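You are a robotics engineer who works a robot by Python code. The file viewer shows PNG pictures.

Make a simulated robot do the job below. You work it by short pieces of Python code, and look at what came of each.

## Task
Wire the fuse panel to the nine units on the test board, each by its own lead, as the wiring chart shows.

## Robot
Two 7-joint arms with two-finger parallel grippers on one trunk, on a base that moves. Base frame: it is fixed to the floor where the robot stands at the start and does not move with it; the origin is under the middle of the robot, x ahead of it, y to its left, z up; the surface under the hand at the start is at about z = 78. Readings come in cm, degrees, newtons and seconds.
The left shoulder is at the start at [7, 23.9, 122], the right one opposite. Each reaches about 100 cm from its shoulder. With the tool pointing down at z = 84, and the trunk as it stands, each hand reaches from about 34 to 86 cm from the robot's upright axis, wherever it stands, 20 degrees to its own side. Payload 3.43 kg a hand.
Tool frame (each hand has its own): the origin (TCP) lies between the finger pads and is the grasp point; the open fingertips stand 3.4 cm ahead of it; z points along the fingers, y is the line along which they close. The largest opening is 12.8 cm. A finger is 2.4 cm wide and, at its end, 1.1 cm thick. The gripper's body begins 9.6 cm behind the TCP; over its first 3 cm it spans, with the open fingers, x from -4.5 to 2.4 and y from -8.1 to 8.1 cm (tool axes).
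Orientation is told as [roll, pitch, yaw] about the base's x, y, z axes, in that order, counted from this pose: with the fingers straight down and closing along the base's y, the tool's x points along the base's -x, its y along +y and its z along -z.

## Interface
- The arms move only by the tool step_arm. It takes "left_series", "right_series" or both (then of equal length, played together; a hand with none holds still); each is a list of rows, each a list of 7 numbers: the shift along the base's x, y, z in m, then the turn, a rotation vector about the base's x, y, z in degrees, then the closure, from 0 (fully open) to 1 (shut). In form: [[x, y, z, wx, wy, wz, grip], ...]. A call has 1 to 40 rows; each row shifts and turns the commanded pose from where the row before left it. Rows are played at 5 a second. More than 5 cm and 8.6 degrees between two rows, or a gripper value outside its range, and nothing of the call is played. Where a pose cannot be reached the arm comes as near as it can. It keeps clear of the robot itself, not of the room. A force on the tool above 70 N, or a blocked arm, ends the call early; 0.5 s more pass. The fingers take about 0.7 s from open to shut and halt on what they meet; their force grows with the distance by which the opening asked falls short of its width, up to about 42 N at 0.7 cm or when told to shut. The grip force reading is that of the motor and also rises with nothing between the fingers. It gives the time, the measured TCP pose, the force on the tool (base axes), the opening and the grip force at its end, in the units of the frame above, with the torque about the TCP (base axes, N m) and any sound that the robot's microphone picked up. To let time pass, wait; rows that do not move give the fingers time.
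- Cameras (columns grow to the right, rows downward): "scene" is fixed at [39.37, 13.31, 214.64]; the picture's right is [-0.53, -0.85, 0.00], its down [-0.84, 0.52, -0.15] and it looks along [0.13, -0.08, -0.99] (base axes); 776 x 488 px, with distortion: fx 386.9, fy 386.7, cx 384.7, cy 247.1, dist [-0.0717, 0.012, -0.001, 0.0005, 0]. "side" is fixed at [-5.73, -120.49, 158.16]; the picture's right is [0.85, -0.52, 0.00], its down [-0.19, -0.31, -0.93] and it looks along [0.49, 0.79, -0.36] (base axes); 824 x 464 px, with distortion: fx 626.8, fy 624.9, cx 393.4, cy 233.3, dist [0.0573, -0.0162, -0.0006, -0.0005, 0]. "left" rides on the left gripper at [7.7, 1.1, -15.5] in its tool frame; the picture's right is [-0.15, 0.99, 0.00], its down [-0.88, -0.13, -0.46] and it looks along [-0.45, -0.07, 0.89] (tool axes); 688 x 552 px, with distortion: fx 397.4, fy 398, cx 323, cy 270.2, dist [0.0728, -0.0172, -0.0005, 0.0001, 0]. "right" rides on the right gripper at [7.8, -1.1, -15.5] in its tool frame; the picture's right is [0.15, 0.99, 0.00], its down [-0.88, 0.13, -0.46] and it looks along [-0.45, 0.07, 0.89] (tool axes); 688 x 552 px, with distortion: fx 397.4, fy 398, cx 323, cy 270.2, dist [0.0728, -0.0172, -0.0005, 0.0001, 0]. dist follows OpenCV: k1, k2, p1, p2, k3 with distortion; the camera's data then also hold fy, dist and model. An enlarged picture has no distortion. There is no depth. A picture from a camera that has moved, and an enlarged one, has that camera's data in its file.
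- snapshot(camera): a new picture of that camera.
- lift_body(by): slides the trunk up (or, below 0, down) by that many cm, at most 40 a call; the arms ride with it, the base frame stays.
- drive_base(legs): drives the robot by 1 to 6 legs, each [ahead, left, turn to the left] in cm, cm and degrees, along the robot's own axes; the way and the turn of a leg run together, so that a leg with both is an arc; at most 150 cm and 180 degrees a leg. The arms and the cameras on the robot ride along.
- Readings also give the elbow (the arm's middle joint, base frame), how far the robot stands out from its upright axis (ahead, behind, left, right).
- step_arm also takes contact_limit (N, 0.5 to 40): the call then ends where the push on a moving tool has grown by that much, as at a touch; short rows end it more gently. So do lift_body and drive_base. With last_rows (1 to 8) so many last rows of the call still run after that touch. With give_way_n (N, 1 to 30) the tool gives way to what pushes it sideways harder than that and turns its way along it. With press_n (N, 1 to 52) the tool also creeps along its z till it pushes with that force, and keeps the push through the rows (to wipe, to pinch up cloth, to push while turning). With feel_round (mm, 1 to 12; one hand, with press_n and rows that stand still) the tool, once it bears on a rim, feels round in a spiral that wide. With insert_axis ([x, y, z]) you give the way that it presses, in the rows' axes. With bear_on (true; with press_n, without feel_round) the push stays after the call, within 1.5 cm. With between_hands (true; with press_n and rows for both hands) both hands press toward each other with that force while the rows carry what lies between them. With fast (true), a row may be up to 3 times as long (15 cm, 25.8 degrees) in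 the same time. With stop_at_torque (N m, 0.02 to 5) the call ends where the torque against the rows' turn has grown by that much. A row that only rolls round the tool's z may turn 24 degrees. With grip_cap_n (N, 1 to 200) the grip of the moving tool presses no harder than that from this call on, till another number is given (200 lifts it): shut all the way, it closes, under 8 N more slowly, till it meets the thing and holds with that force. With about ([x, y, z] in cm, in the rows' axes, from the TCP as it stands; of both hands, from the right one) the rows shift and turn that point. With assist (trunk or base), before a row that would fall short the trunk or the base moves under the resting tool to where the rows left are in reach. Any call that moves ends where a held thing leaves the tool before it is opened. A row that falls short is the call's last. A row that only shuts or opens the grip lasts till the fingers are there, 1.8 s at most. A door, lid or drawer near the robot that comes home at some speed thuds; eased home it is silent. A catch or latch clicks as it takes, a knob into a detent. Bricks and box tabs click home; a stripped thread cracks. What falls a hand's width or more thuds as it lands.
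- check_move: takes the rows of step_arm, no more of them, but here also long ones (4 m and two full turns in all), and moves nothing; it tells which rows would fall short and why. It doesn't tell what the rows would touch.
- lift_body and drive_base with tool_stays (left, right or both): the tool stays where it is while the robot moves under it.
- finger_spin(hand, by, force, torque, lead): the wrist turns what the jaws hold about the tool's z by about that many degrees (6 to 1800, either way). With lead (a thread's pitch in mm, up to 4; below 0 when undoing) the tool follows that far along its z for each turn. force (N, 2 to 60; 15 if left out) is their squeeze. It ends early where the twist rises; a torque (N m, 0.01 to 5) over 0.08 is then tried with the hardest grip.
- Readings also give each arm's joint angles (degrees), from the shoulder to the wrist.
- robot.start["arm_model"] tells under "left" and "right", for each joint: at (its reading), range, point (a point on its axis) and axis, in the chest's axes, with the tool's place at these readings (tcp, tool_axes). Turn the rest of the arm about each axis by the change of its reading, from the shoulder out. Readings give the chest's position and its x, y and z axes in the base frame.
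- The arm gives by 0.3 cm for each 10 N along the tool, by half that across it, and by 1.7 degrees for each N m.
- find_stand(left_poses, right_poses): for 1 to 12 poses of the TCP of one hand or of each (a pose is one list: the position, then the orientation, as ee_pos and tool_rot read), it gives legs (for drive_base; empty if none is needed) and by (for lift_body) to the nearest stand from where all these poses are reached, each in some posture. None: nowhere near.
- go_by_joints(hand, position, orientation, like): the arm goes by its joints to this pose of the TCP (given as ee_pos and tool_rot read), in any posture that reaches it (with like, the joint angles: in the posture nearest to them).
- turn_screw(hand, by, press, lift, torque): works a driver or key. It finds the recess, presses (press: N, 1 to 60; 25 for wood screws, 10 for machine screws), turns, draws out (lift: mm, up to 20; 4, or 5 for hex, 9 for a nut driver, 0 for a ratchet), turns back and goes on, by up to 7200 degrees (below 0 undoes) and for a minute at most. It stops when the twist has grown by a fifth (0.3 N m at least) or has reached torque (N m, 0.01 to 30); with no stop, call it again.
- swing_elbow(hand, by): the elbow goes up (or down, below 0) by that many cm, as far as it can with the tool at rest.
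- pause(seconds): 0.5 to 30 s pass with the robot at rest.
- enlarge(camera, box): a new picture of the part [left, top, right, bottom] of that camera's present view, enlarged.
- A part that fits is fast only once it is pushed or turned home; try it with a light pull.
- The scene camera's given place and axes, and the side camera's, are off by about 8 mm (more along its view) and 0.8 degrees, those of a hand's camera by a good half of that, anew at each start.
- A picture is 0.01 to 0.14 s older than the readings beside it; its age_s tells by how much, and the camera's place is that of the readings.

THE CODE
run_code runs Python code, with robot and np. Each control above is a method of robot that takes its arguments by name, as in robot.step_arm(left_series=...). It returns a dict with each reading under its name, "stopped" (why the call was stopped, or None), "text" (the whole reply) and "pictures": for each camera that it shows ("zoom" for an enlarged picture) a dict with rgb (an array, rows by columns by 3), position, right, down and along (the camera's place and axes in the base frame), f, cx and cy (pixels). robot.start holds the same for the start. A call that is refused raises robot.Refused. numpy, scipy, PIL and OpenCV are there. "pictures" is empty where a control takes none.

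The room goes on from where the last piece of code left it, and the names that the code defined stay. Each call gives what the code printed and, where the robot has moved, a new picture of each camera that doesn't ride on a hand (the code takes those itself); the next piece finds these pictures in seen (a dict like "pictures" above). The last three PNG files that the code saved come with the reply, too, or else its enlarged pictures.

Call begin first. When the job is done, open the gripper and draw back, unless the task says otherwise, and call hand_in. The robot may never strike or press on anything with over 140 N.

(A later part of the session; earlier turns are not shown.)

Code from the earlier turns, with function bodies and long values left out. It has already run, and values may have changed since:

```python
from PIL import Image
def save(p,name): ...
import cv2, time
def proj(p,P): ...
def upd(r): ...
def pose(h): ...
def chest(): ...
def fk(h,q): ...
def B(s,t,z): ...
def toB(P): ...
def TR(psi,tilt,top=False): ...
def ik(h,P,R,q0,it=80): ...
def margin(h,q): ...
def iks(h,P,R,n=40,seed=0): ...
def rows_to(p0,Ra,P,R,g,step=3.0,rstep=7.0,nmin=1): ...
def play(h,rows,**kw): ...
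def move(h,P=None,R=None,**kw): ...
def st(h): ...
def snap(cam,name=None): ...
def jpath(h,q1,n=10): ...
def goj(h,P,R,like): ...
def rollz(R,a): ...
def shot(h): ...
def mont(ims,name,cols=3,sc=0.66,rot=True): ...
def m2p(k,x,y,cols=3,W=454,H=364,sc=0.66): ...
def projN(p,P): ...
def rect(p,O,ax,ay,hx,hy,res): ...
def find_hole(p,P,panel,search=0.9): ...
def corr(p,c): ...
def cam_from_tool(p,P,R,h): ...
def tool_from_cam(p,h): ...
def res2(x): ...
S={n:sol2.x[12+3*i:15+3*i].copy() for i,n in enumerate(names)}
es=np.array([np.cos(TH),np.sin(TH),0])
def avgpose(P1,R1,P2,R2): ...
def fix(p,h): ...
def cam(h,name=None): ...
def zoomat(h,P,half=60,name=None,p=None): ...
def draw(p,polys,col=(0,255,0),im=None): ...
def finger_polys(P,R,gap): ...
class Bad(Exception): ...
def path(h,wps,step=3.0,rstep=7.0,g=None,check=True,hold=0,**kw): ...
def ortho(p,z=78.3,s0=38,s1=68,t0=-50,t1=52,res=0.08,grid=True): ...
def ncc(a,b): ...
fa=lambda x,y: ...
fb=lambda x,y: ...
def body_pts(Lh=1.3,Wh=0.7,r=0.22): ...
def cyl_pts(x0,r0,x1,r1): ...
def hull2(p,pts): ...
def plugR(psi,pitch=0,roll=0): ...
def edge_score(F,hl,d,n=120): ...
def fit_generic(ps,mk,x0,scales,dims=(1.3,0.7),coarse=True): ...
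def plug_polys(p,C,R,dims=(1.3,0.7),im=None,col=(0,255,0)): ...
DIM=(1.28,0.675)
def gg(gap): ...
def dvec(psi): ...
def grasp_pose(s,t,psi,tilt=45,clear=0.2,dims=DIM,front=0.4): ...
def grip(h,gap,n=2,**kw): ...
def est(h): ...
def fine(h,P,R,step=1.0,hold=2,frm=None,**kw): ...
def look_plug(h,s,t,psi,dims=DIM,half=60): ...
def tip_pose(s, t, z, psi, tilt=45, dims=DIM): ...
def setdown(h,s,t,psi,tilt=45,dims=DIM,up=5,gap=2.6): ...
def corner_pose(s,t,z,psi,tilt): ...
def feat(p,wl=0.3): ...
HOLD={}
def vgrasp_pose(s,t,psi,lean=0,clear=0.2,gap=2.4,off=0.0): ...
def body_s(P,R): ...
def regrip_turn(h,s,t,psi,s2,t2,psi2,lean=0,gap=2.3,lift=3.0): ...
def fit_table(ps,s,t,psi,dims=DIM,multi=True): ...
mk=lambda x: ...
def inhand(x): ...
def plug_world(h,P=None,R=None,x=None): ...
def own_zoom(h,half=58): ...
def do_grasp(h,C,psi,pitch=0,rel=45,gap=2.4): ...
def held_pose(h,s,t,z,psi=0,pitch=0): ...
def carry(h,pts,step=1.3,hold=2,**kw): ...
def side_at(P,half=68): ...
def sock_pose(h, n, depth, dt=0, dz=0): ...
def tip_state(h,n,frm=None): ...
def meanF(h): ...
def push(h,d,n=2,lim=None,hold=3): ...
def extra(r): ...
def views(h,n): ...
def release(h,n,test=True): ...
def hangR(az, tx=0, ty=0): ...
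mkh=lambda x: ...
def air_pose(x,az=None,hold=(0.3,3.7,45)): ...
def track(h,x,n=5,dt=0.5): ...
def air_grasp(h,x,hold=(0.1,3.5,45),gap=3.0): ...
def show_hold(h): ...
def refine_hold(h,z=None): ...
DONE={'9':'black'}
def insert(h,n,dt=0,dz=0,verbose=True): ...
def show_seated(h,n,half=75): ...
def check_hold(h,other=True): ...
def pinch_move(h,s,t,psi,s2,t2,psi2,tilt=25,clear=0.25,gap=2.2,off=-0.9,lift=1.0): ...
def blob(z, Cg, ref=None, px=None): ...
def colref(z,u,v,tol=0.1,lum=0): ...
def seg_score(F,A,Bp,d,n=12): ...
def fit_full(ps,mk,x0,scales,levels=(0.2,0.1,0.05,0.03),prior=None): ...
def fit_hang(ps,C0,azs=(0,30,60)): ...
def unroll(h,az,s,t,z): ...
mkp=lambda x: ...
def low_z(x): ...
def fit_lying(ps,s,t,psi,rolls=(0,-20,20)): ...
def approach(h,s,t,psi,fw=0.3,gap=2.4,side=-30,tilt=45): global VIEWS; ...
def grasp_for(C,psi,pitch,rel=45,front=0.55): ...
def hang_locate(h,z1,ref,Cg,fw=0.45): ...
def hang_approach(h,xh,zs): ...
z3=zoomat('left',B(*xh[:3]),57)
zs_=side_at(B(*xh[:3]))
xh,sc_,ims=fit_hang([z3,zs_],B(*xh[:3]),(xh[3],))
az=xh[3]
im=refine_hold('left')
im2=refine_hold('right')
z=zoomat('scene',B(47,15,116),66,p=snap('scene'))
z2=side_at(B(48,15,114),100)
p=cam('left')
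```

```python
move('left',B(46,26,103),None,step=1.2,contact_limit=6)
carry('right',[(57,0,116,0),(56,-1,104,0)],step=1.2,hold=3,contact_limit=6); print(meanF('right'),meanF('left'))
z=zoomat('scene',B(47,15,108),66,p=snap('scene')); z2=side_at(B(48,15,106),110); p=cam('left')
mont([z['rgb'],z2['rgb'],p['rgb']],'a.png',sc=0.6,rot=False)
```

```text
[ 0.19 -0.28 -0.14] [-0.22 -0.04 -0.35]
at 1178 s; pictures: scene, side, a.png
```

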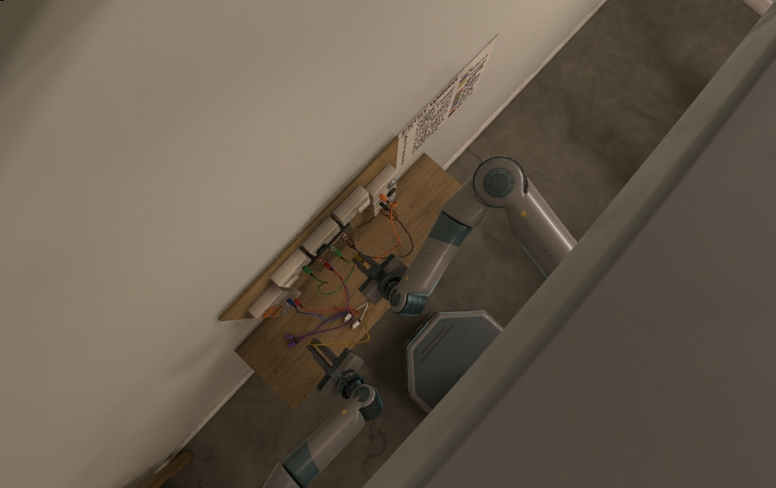

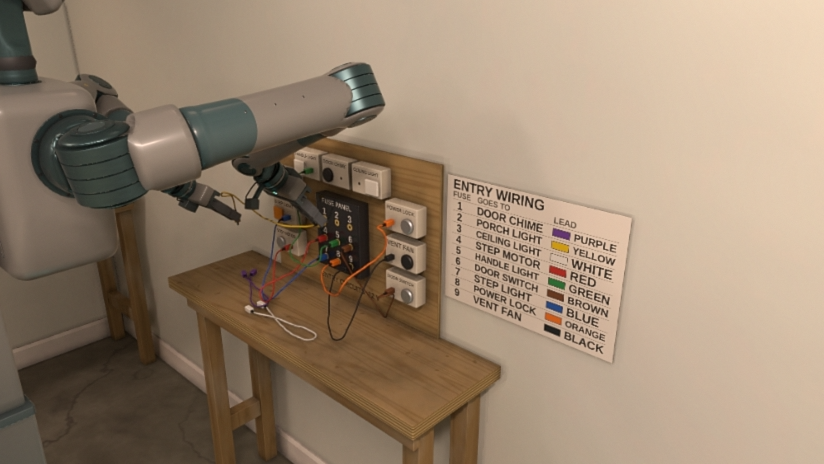

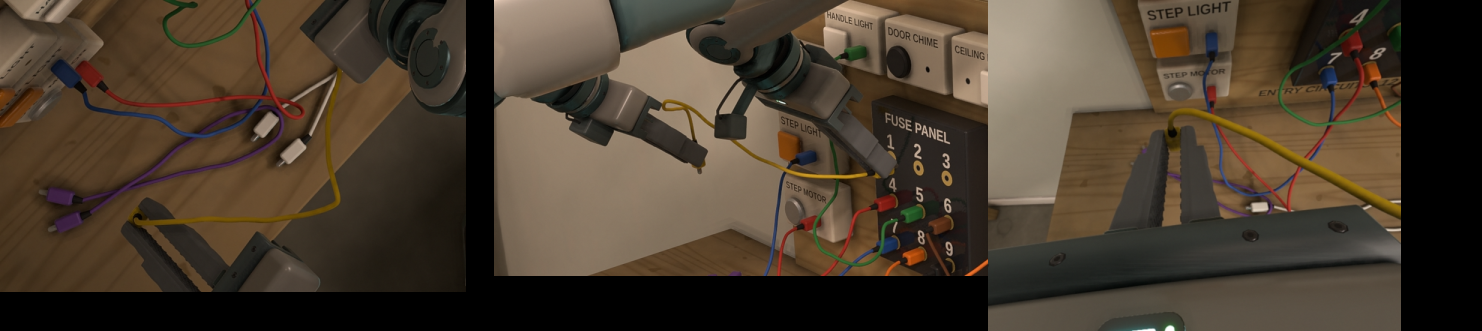

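```python
carry('right',[(57,1.95,101.58,0)],step=1.2,contact_limit=6)
im=refine_hold('right'); C=plug_world('right')[0]; z=side_at(C); u,v=proj(z,C).astype(int)
mont([im,cv2.resize(plug_polys(z,*plug_world('right'),DIM)[v-80:v+80,u-90:u+90],None,fx=3,fy=3,interpolation=cv2.INTER_CUBIC),show_hold('left')],'a.png',sc=0.8,rot=False)
```

```text
hold [ 0.05  3.79 41.62] -> [ 0.05  3.79 41.62] edges 0.0 2.06 0.0 1.9
at 1181 s; pictures: scene, side, a.png
```

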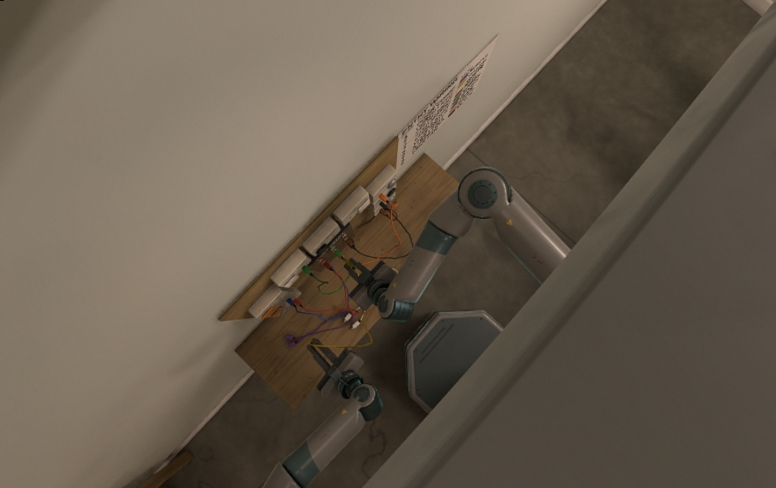

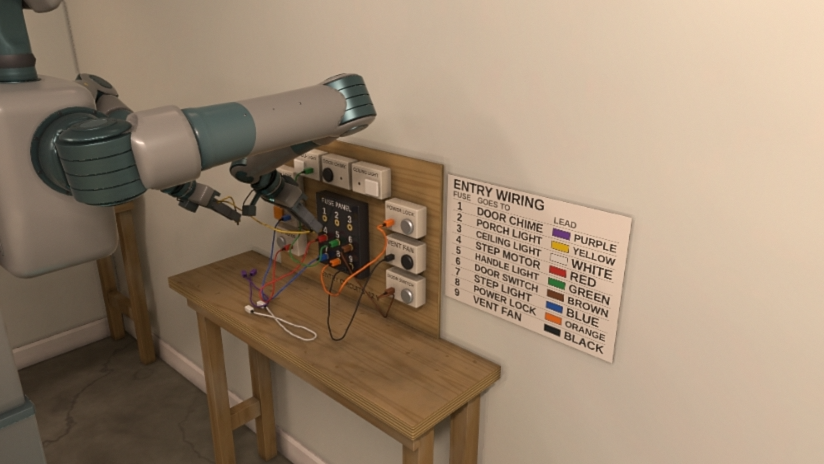

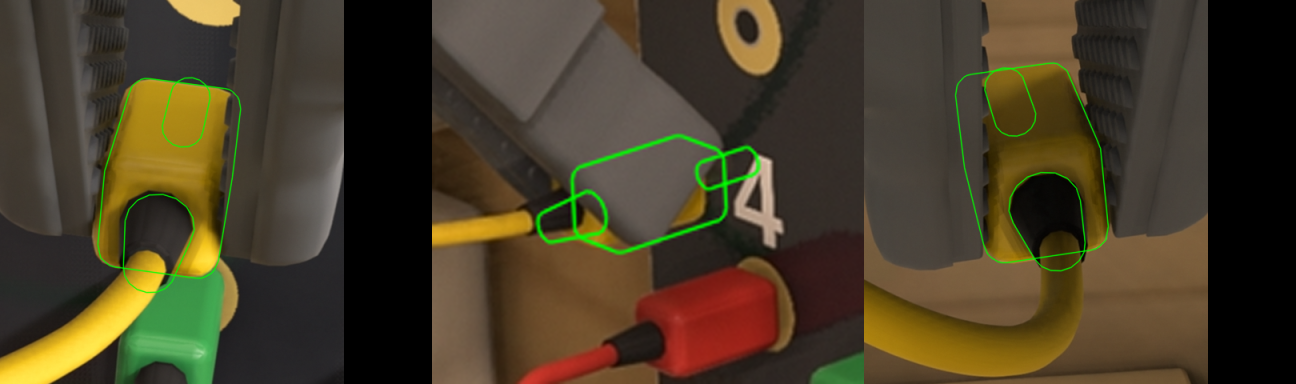

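```python
zo=own_zoom('right'); fr=(zo['tcp'],zo['R']); ims=[]; ims2=[]
h0=HOLD['right'].copy()
def shifted(h0,da,du,dp=0):
    th=np.radians(h0[2]); a=np.array([-np.cos(th),np.sin(th)]); u_=np.array([-np.sin(th),-np.cos(th)]); return np.r_[h0[:2]+da*a+du*u_,h0[2]+dp]
big=dict(z); k=4; big['rgb']=cv2.resize(np.asarray(z['rgb'])[v-55:v+55,u-70:u+70],None,fx=k,fy=k,interpolation=cv2.INTER_CUBIC); big['f']=z['f']*k; big['cx']=(z['cx']-(u-70)+.5)*k-.5; big['cy']=(z['cy']-(v-55)+.5)*k-.5
for da,du,dp in [(0,0,0),(-0.35,0.16,0),(-0.35,0.18,4)]:
    hx=shifted(h0,da,du,dp); C_,R_=plug_world('right',*fr,hx)
    im=plug_polys(big,C_,R_,DIM); draw(big,finger_polys(*fr,1.28)[2:],(0,255,255),im); ims.append(im)
    ims2.append(plug_polys(zo,C_,R_,DIM)[::-1,::-1][80:520,70:630])
mont(ims+ims2,'a.png',sc=0.8,rot=False)
```

```text
at 1181 s; pictures: a.png
```

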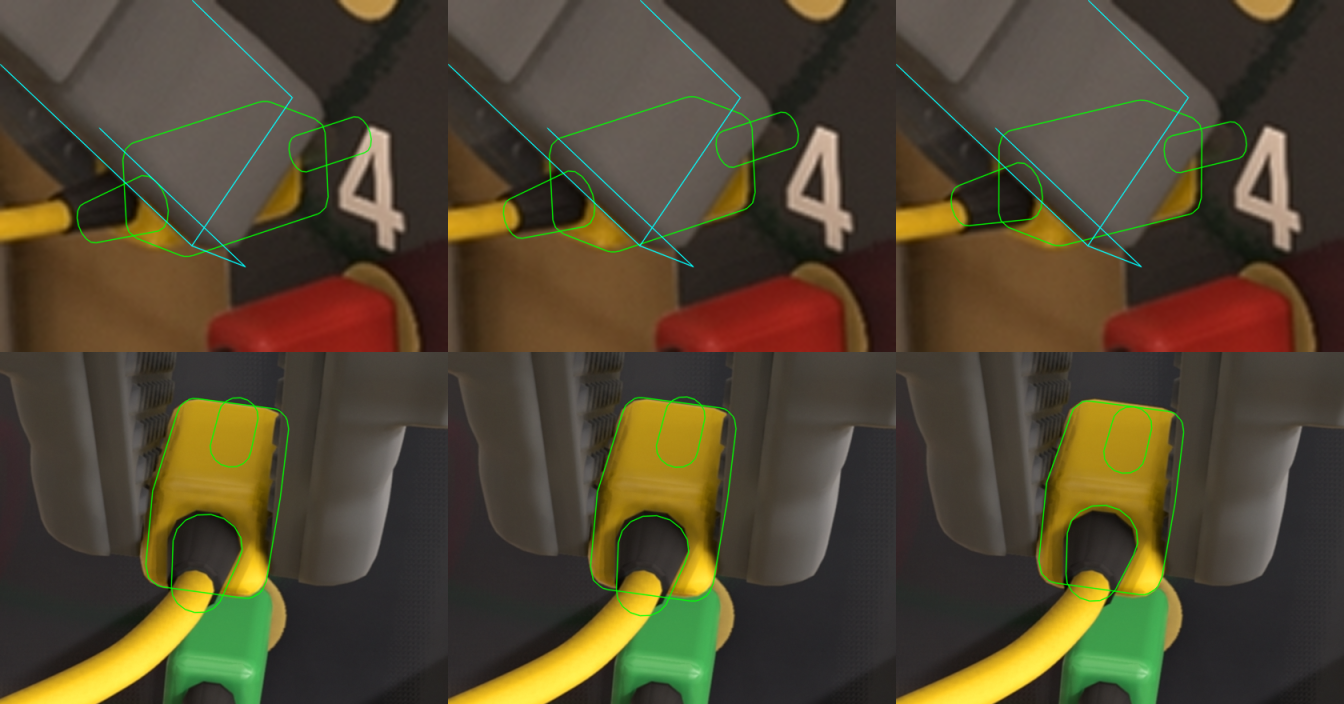

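```python
HOLD['right']=shifted(h0,-0.38,0.18,2)
insert('right','2',verbose=True); release('right','2'); DONE['2']='yellow'
im=show_seated('right','2'); z=side_at(S['2']); u,v=proj(z,S['2']).astype(int)
mont([im,cv2.resize(plug_polys(z,S['2']-es*DIM[0],plugR(0),DIM)[v-80:v+80,u-110:u+70],None,fx=3,fy=3,interpolation=cv2.INTER_CUBIC)],'a.png',sc=0.7,rot=False)
```

```text
[-0.51 -0.1   0.03] [ 0.   0.  -0.2]
[-0.18 -0.02  0.06] [ 0.1  0.  -0.3] stops so far: 1, the hardest at 74 N
[-0.03 -0.04  0.08] [-0.6  0.2  0.6] stops so far: 1, the hardest at 74 N
[0.11 0.02 0.03] [-2.7  0.9  0.4] stops so far: 1, the hardest at 74 N
[0.29 0.05 0.03] [-4.5  0.4  0.3] stops so far: 1, the hardest at 74 N
[ 0.49 -0.01  0.07] [-8.2  0.   0.8] stops so far: 1, the hardest at 74 N
[ 0.57 -0.02  0.05] [-11.4  -0.4   1. ] stops so far: 1, the hardest at 74 N
[ 0.9  -0.07  0.09] [-9.  -1.   0.7] heard: snap stops so far: 1, the hardest at 74 N
[ 0.9  -0.06  0.08] [-11.3  -0.6   0.8] stops so far: 1, the hardest at 74 N
[ 0.95 -0.03  0.07] [-16.7  -1.3   1.4] stops so far: 1, the hardest at 74 N
['stops so far: 1, the hardest at 74 N']
['stops so far: 1, the hardest at 74 N']
['stops so far: 1, the hardest at 74 N']
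['stops so far: 1, the hardest at 74 N']
pull test [ 1.95  0.38 -0.17] depth [ 0.9  -0.08  0.03]
at 1203 s; pictures: scene, side, a.png
```

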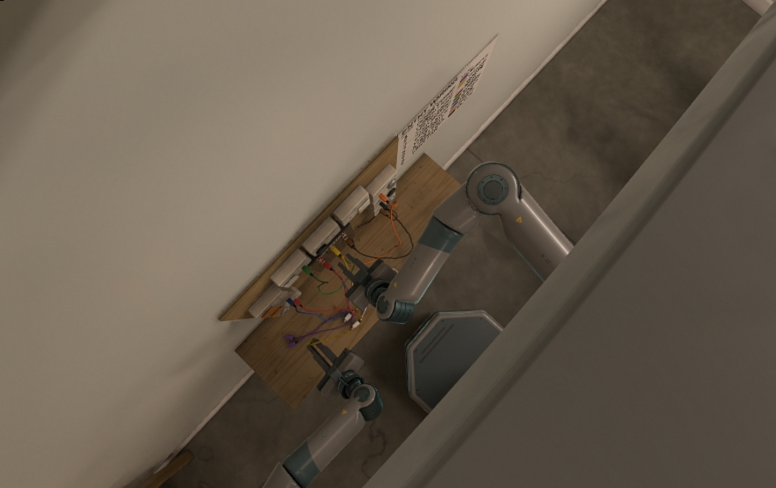

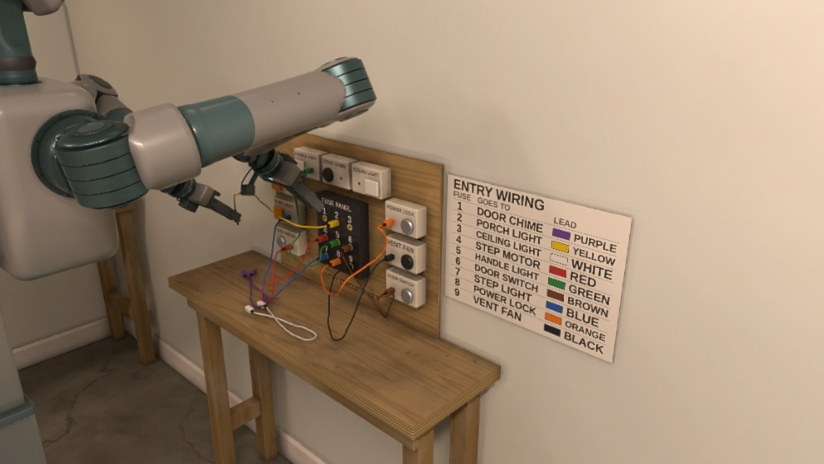

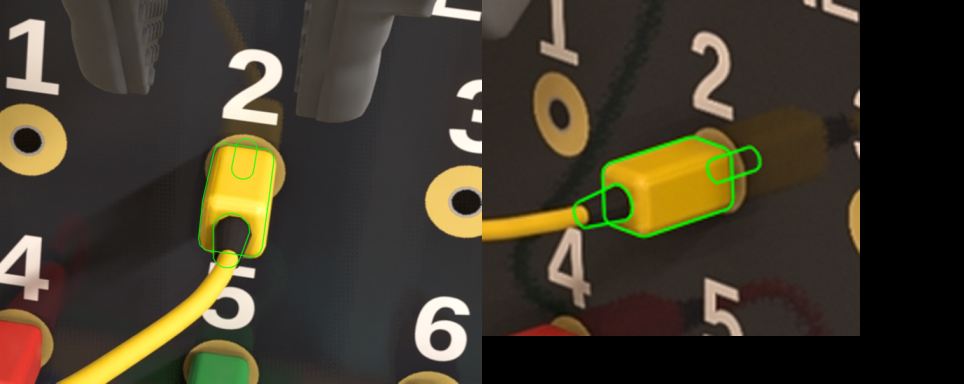

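```python
import inspect
st('left'); st('right')
P=pose('left')[0]
z1=side_at(P,150); z2=zoomat('scene',P,130)
mont([z1['rgb'],z2['rgb'],cam('left')['rgb'][::-1,::-1],cam('right')['rgb'][::-1,::-1]],'a.png',cols=2,sc=0.9,rot=False)
```

```text
left B [ 46.05  25.98 103.06] rpy [-0.3, 50.1, -159.9] F [0.22 0.46 0.3 ] gap 1.27 42.3 q [89.3, 48.9, -124.1, 139.3, 12.8, -84.7, -66.8] elb [ 27.66  54.91 132.03]
right B [ 55.09   2.21 109.67] rpy [-0.1, -43.7, 14.3] F [ 0.05 -0.22  0.8 ] gap 2.27 0.0 q [101.3, 10.7, -114.9, 113.1, 47.7, -79.0, 114.9] elb [ 40.62 -28.59 141.11]
at 1203 s; pictures: a.png
```

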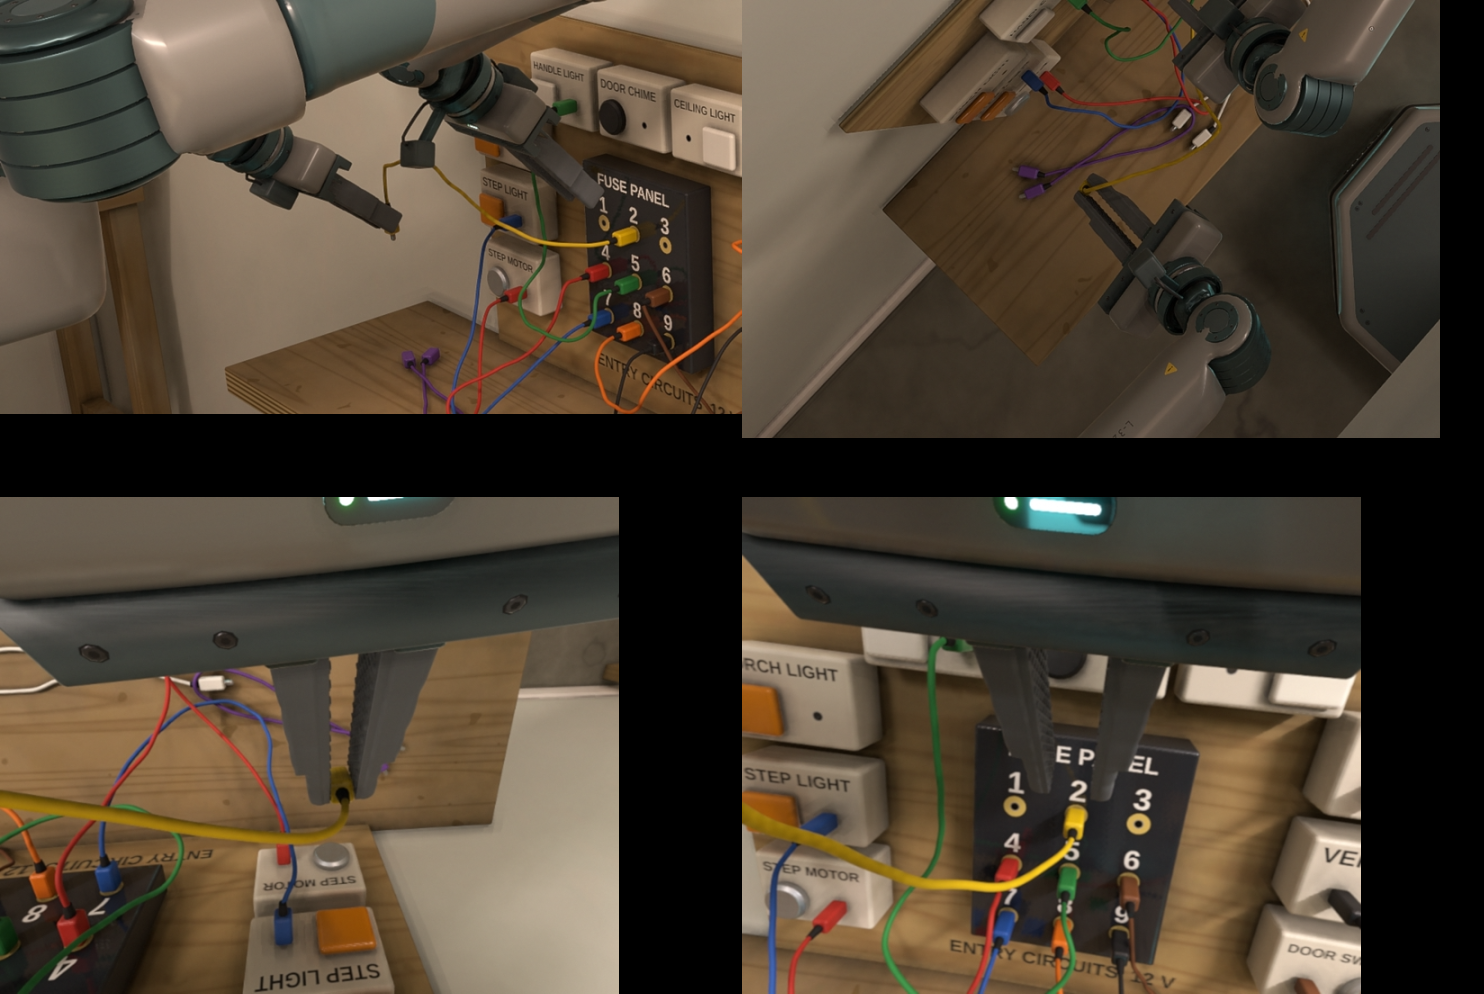

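```python
def ok(r):
    if r['stopped']: raise Bad('stopped: %s'%r['stopped'])
    return r
ok(path('right',[(B(52,-6,114),TR(15,42)),(B(48,-14,116),TR(60,50))],step=2,hold=1))
print(az)
ok(move('left',B(46,22,113),TR(az-180,-45),step=1.0,hold=2,contact_limit=6))
def view2(P=None,half=150,name='a.png',sc=0.8,o='right',h='left'):
    if P is None: P=pose(h)[0]
    z1=side_at(P,half); z2=zoomat('scene',P,130)
    mont([z1['rgb'],z2['rgb'],cam(h)['rgb'][::-1,::-1],cam(o)['rgb'][::-1,::-1]],name,cols=2,sc=sc,rot=False)
st('left'); view2()
```

```text
5.866221240968558
left B [ 46.11  21.94 113.02] rpy [-0.2, 45.0, -160.0] F [ 0.19 -0.87 -0.3 ] gap 1.27 41.8 q [102.5, 44.9, -115.2, 142.9, 38.1, -86.7, -69.6] elb [ 29.24  52.7  139.93]
at 1213 s; pictures: scene, side, a.png
```

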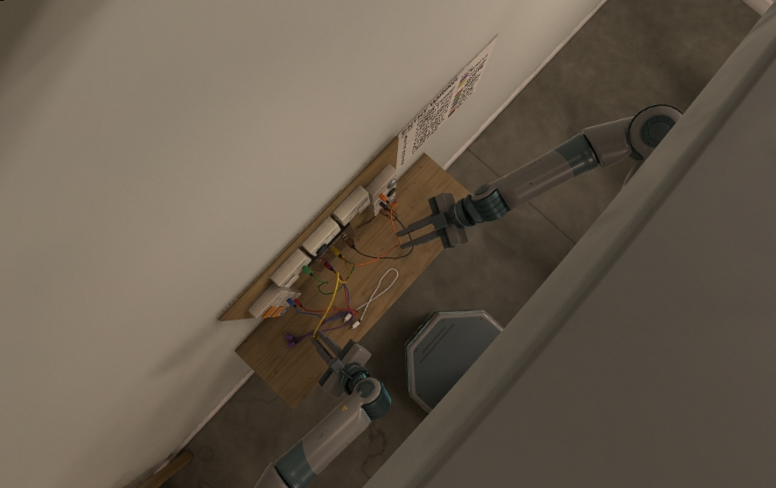

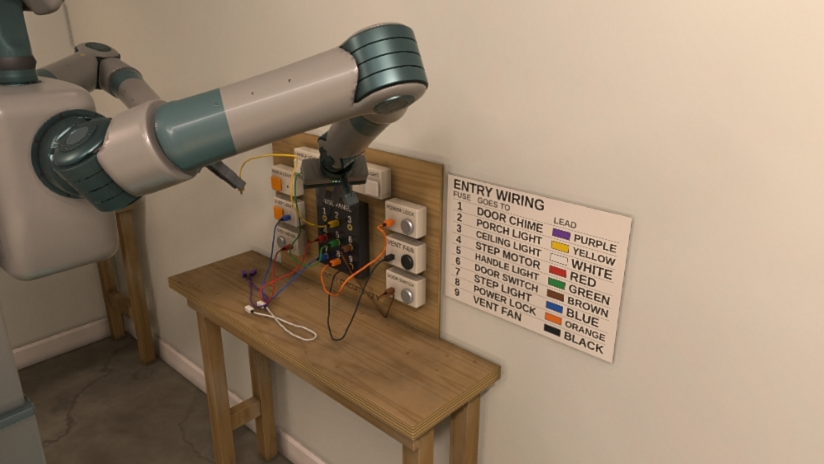

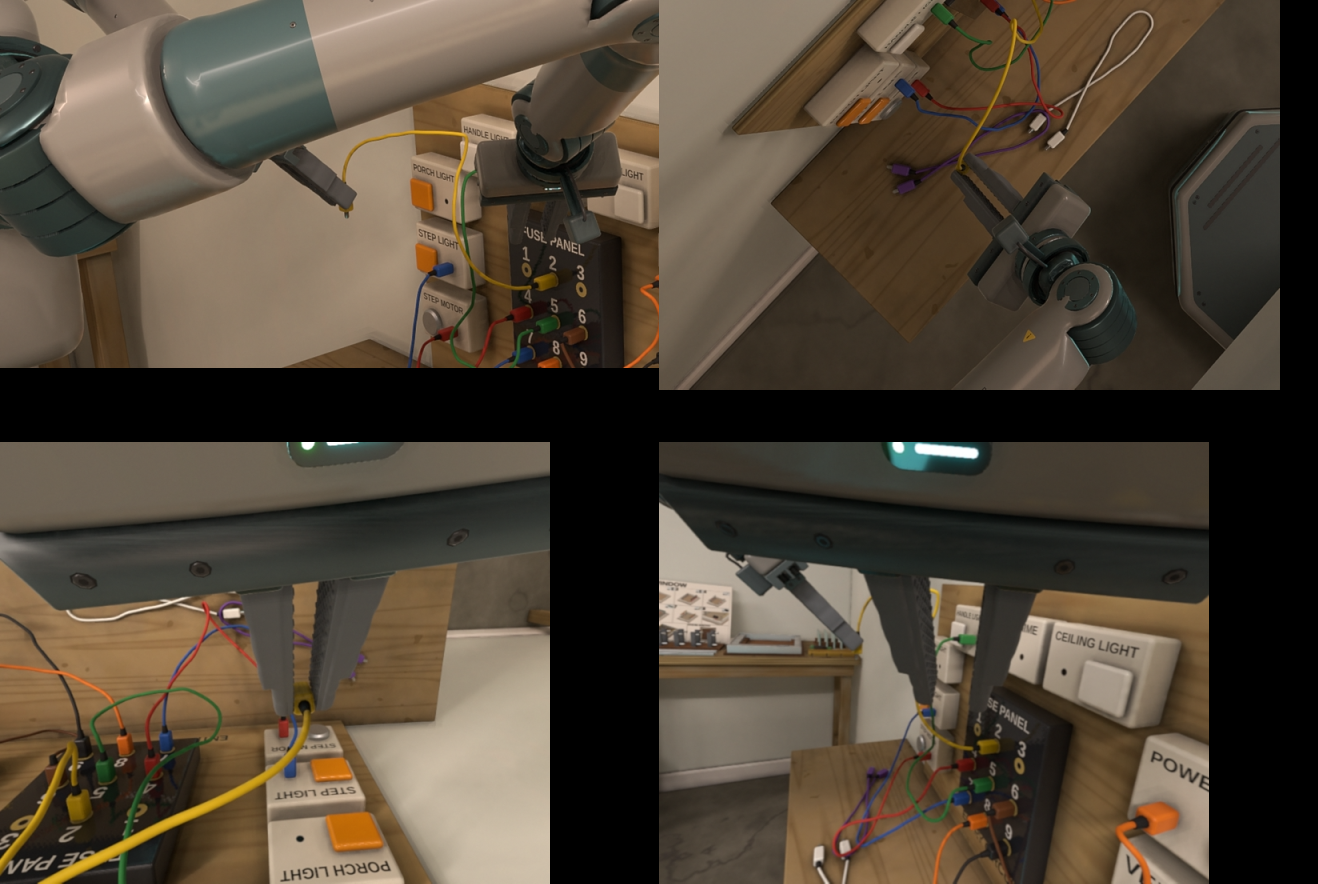

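```python
ok(move('right',B(46,-22,108),TR(70,55),step=2))
ok(move('left',B(44,18,128),TR(az-180,-22),step=1.0,hold=2,contact_limit=6))
st('left'); view2()
```

```text
left B [ 43.91  18.04 127.87] rpy [-0.2, 22.1, -160.2] F [-0.85 -0.09  0.3 ] gap 1.27 41.4 q [121.2, 41.2, -100.1, 127.5, 92.7, -84.6, -90.1] elb [ 27.16  50.3  151.59]
at 1222 s; pictures: scene, side, a.png
```

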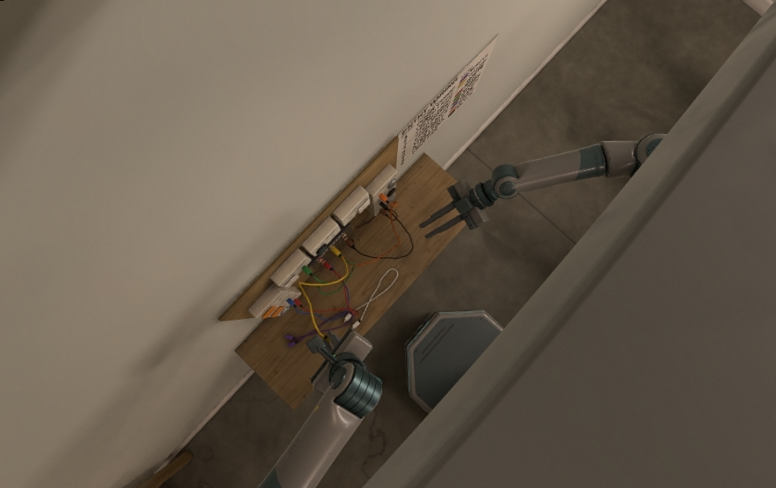

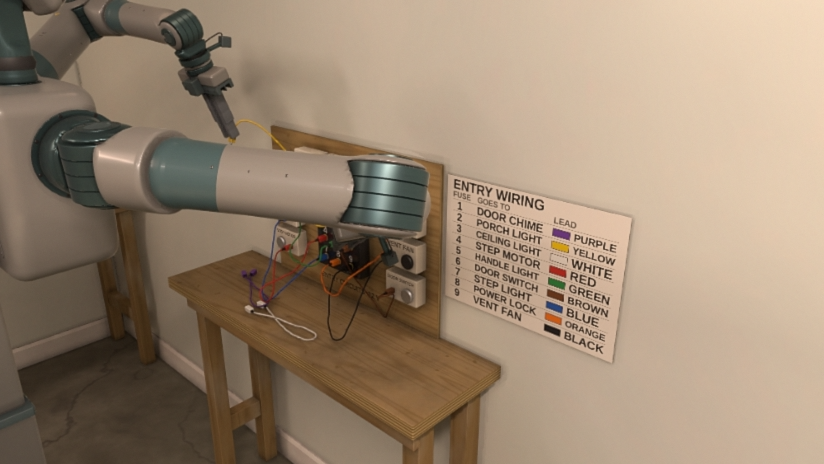

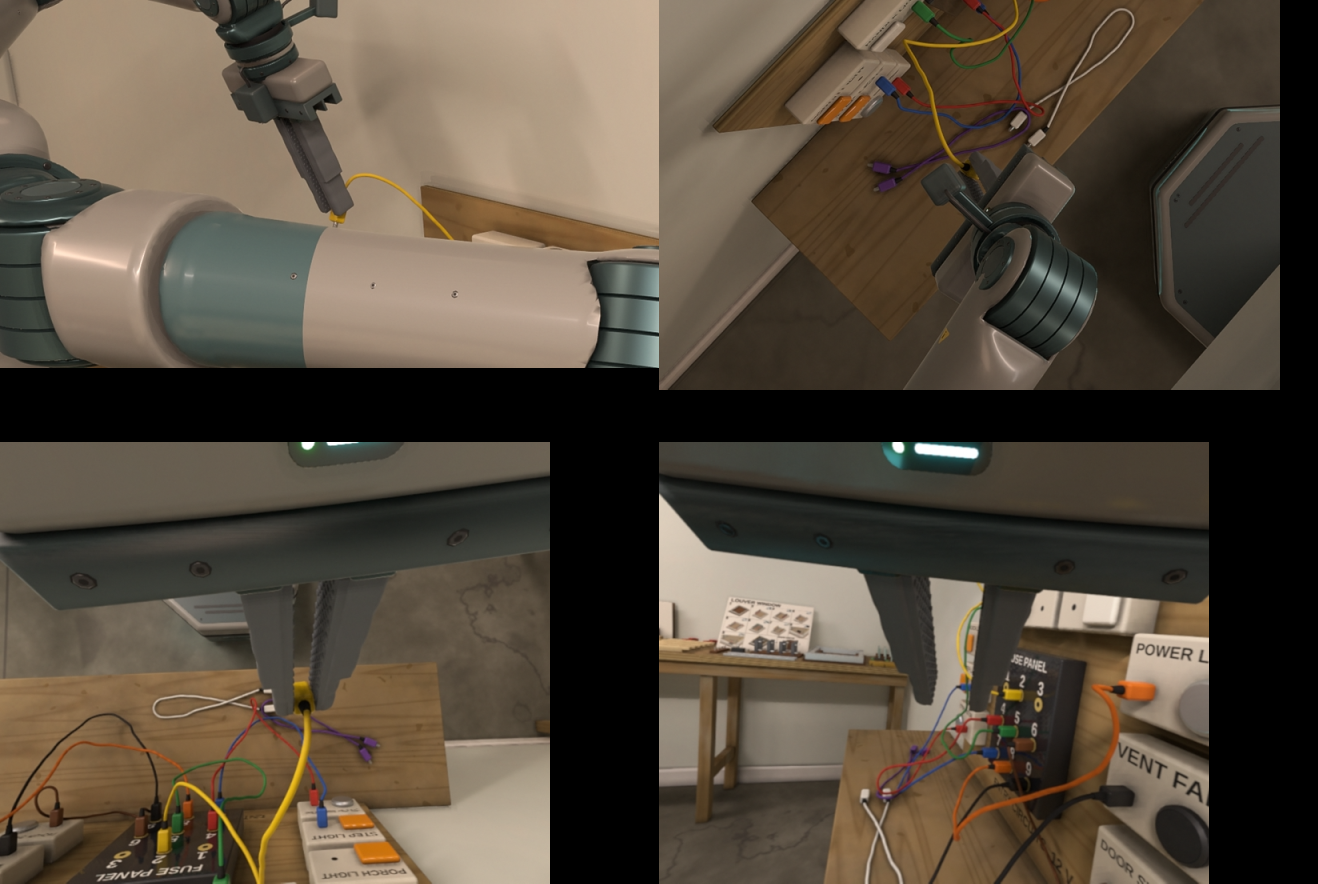

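```python
ok(move('right',B(44,-22,100),TR(70,65),step=2))
ok(path('left',[(B(45,16,130),TR(az-160,-5)),(B(46,14,131),TR(-120,0)),(B(46,14,131),TR(-80,0))],step=1.0,rstep=5,hold=2,contact_limit=6))
st('left'); view2()
```

```text
left B [ 45.96  13.98 130.99] rpy [-0.2, 0.3, -65.5] F [ 0.95  0.48 -0.7 ] gap 1.27 41.9 q [127.5, 30.3, -110.2, 103.5, 121.2, -84.0, -15.0] elb [ 28.71  43.23 157.29]
at 1229 s; pictures: scene, side, a.png
```

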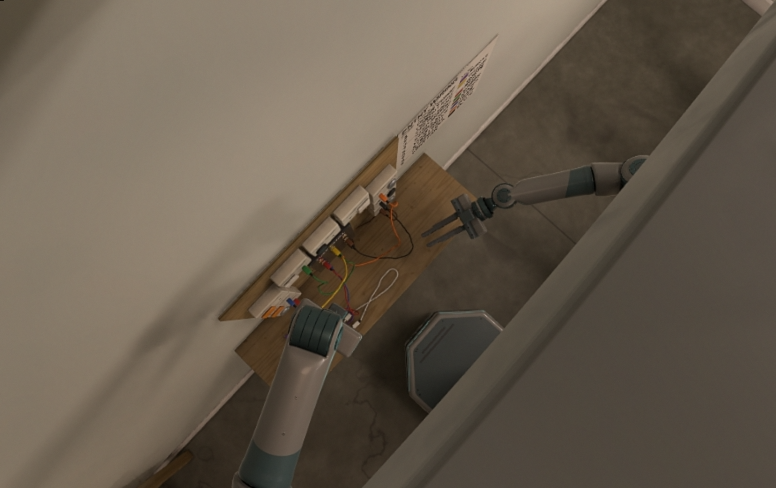

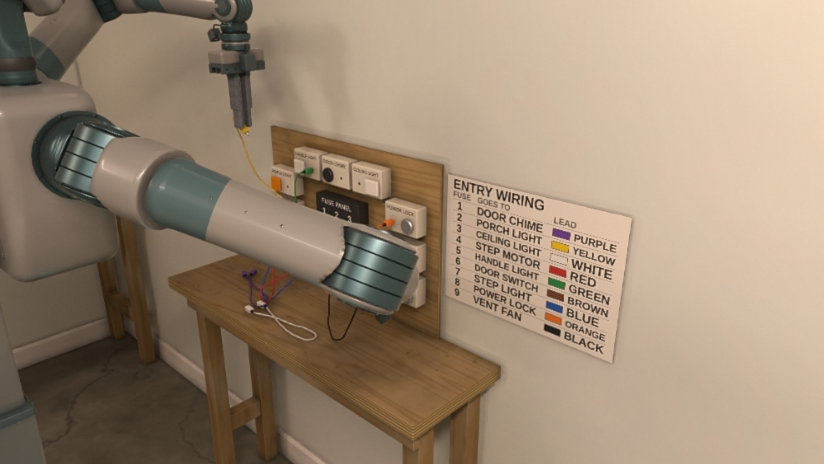

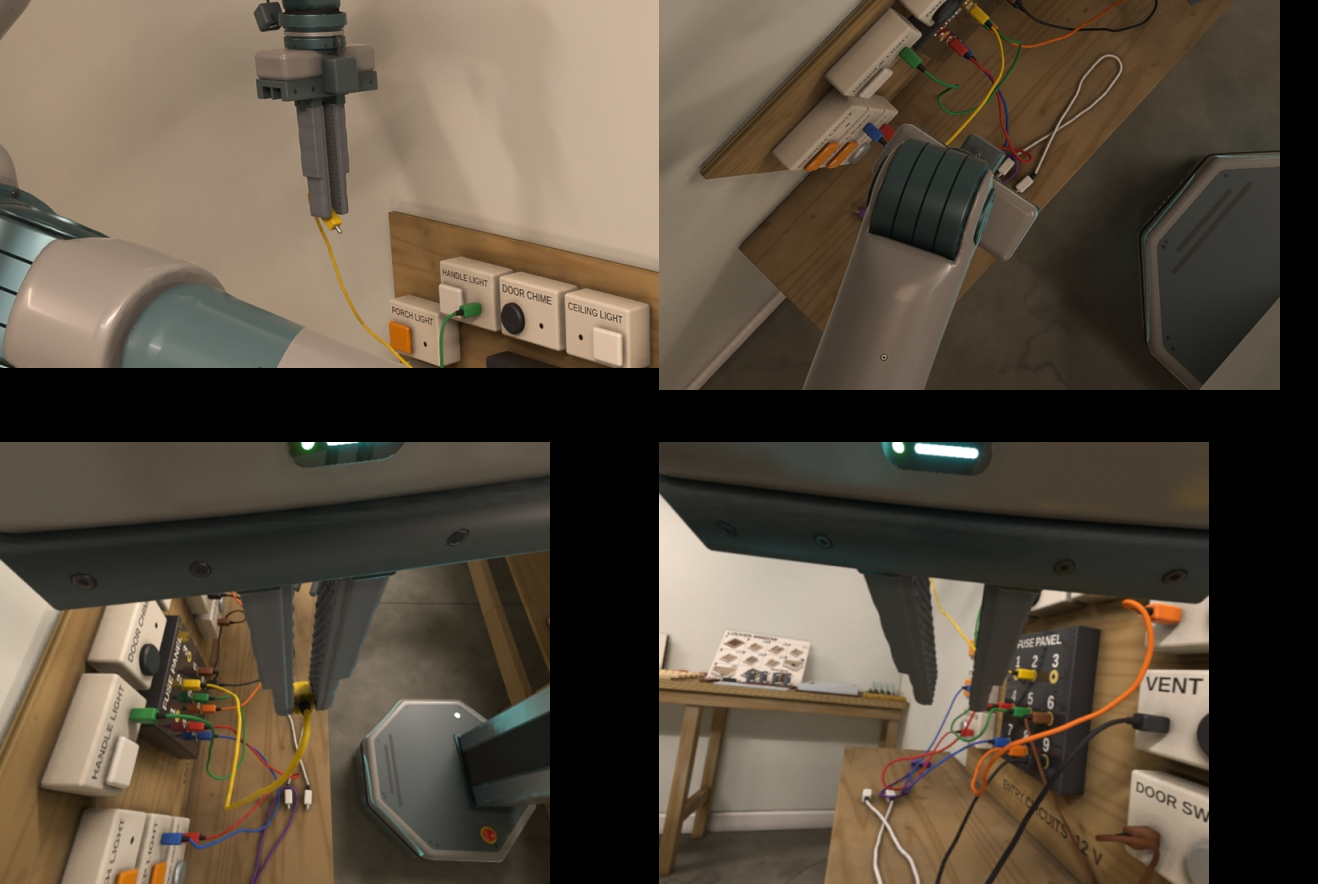

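```python
ok(move('right',B(50,-16,118),TR(70,52),step=2))
ok(path('left',[(B(46,14,130),TR(-40,5)),(B(47,15,128),TR(0,12)),(B(50,18,120),TR(0,35))],step=1.0,rstep=5,hold=2,contact_limit=6))
st('left'); view2()
```

```text
left B [ 49.96  17.98 119.86] rpy [0.0, -34.7, 14.6] F [-0.71 -0.34 -0.2 ] gap 1.27 42.0 q [126.5, 36.1, -126.3, 130.2, 66.2, -62.5, 99.1] elb [ 27.68  47.36 154.43]
at 1239 s; pictures: scene, side, a.png
```

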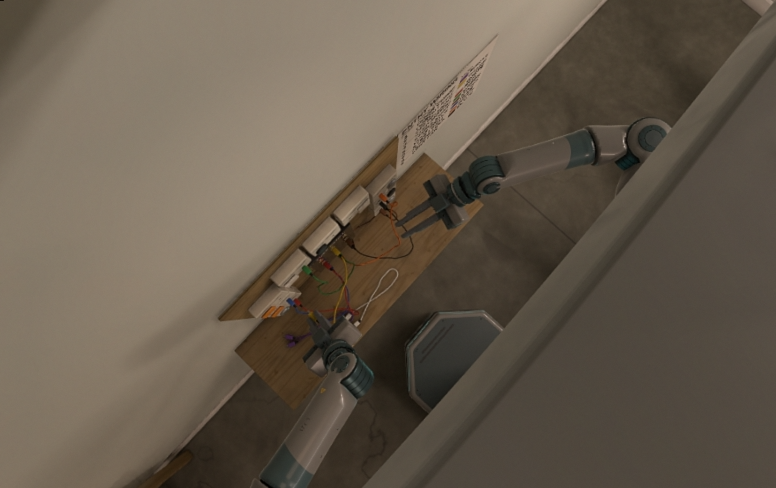

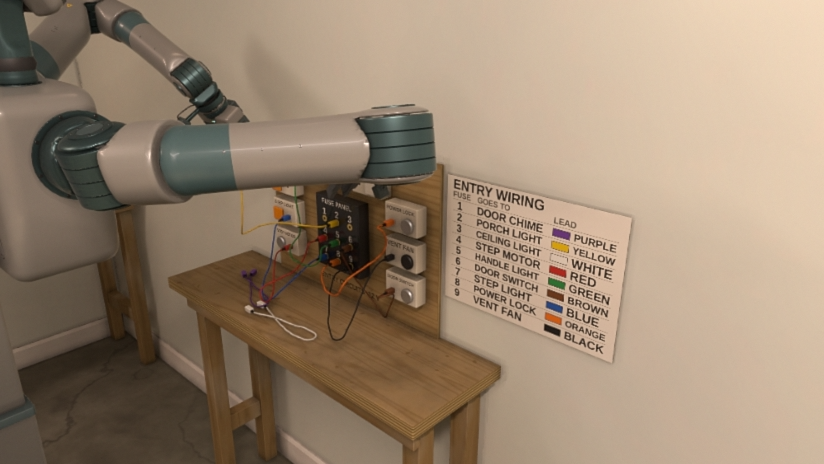

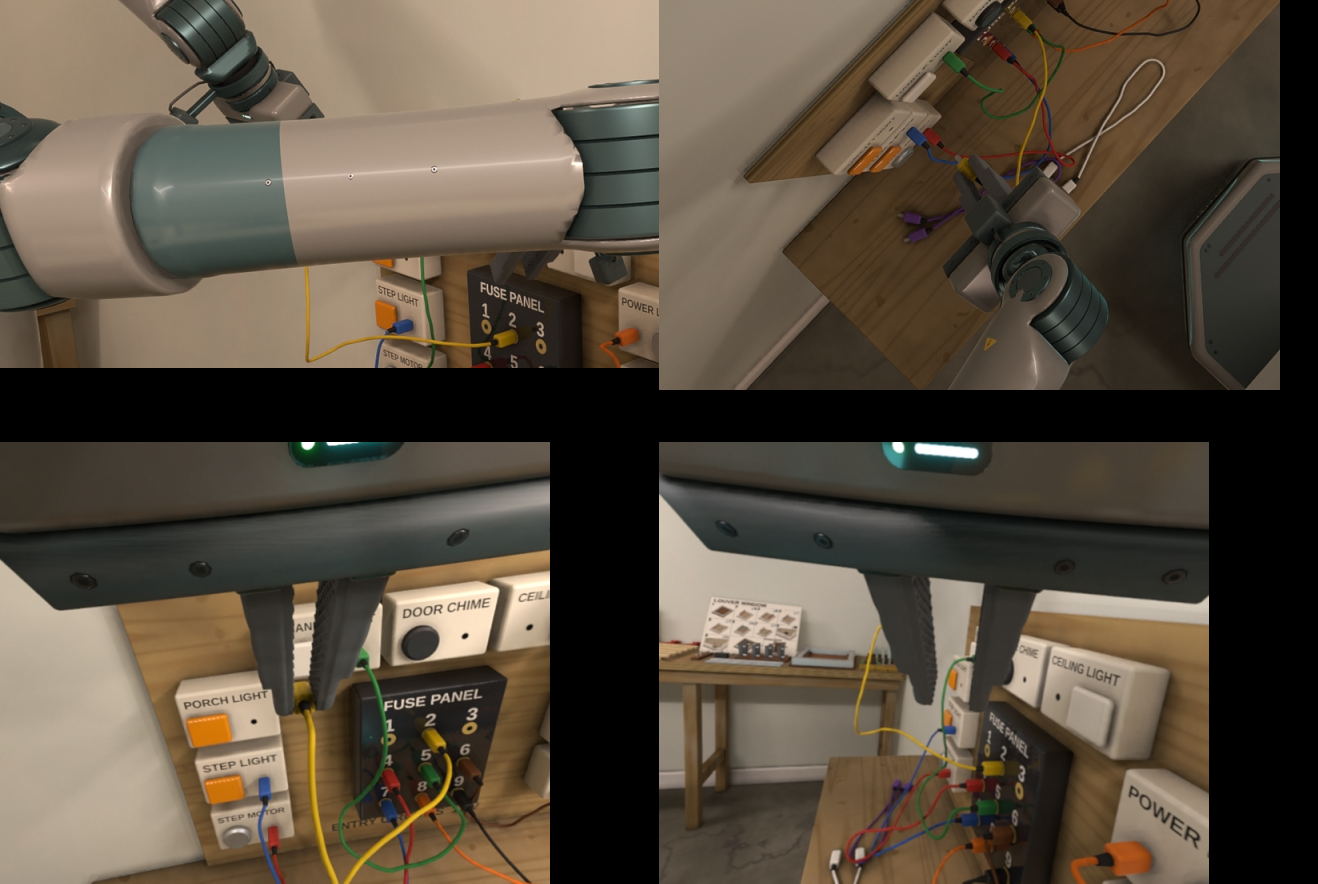

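```python
ok(carry('left',[(55,21.5,111,0),(56.5,22.57,107.09,0)],contact_limit=6))
ok(move('right',B(54,2,114),TR(62,55),step=2,hold=2))
check_hold('left'); st('left')
z=side_at(plug_world('left')[0],45); save(plug_polys(z,*plug_world('left'),DIM),'b.png') if False else Image.fromarray(plug_polys(z,*plug_world('left'),DIM)).save('b.png')
```

```text
hold [-0.03  3.54 44.82] -> [-0.03  3.55 45.38] edges -1.0 1.55 1.0 1.59
left B [ 53.97  22.67 109.7 ] rpy [0.1, -45.0, 14.4] F [ 0.63  0.46 -0.5 ] gap 1.27 42.2 q [105.8, 43.6, -125.1, 128.8, 33.9, -67.2, 104.1] elb [ 29.45  51.96 141.62]
at 1248 s; pictures: scene, side, a.png, b.png
```

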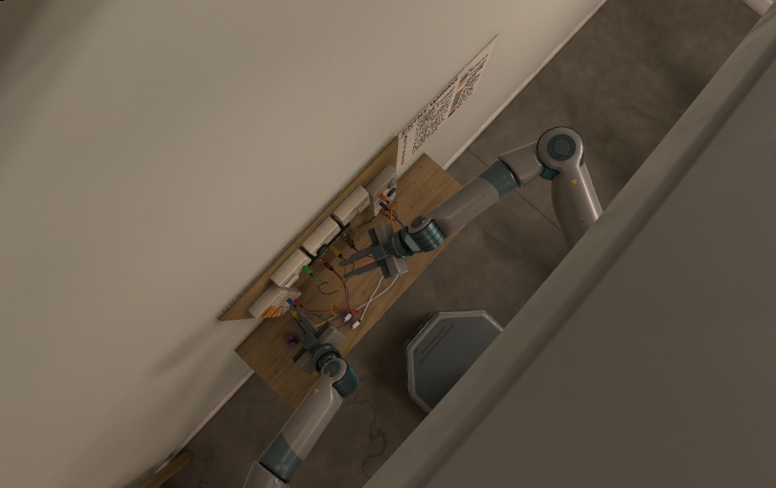

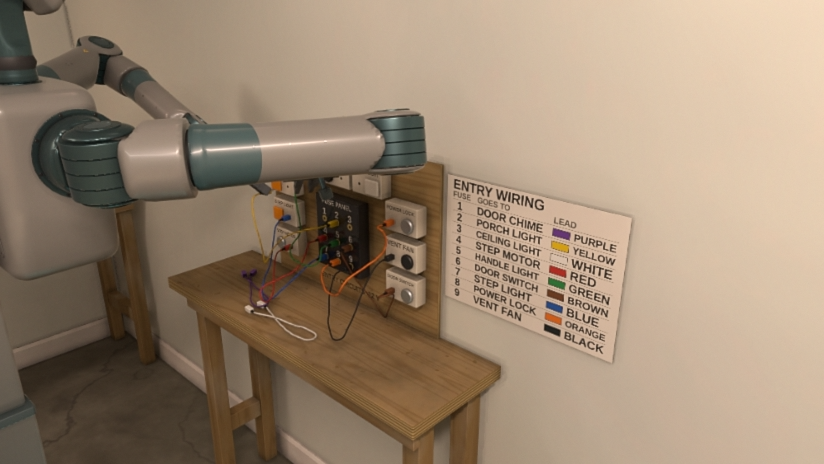

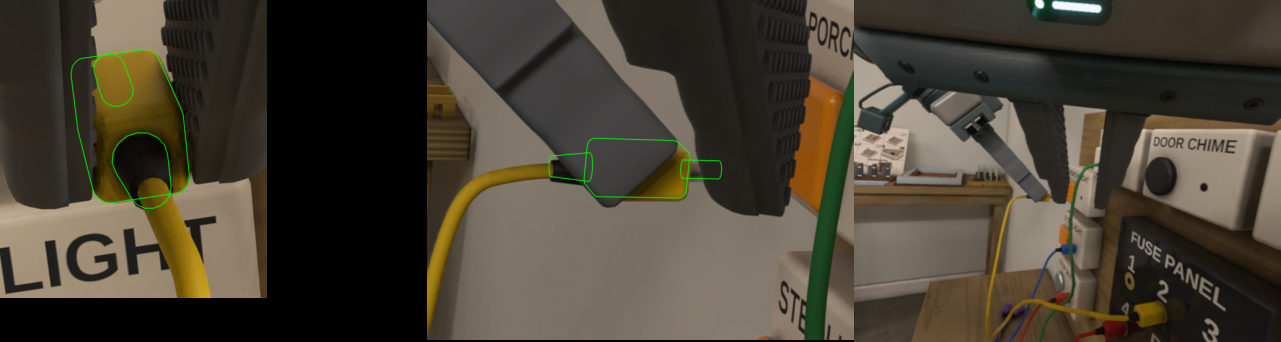

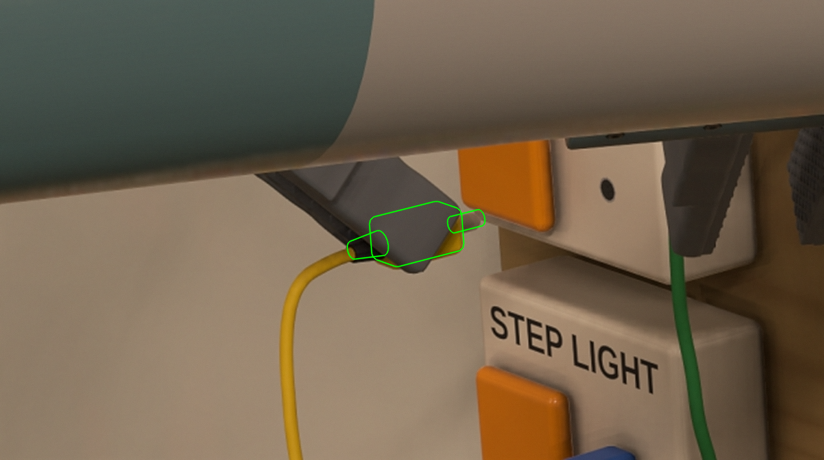

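```python
insert('left','PL',verbose=False); release('left','PL'); DONE['PL']='yellow'
mont([cam('left')['rgb'],cam('right')['rgb']],'a.png',sc=0.9)
```

```text
snap; last [ 1.01 -0.01  0.01] [-17.6   0.9   2.1] stops so far: 1, the hardest at 74 N peak lateral 2.1
['stops so far: 1, the hardest at 74 N']
['stops so far: 1, the hardest at 74 N']
['stops so far: 1, the hardest at 74 N']
['stops so far: 1, the hardest at 74 N']
pull test [ 2.59  0.16 -0.37] depth [ 1.01 -0.09 -0.  ]
at 1269 s; pictures: scene, side, a.png
```

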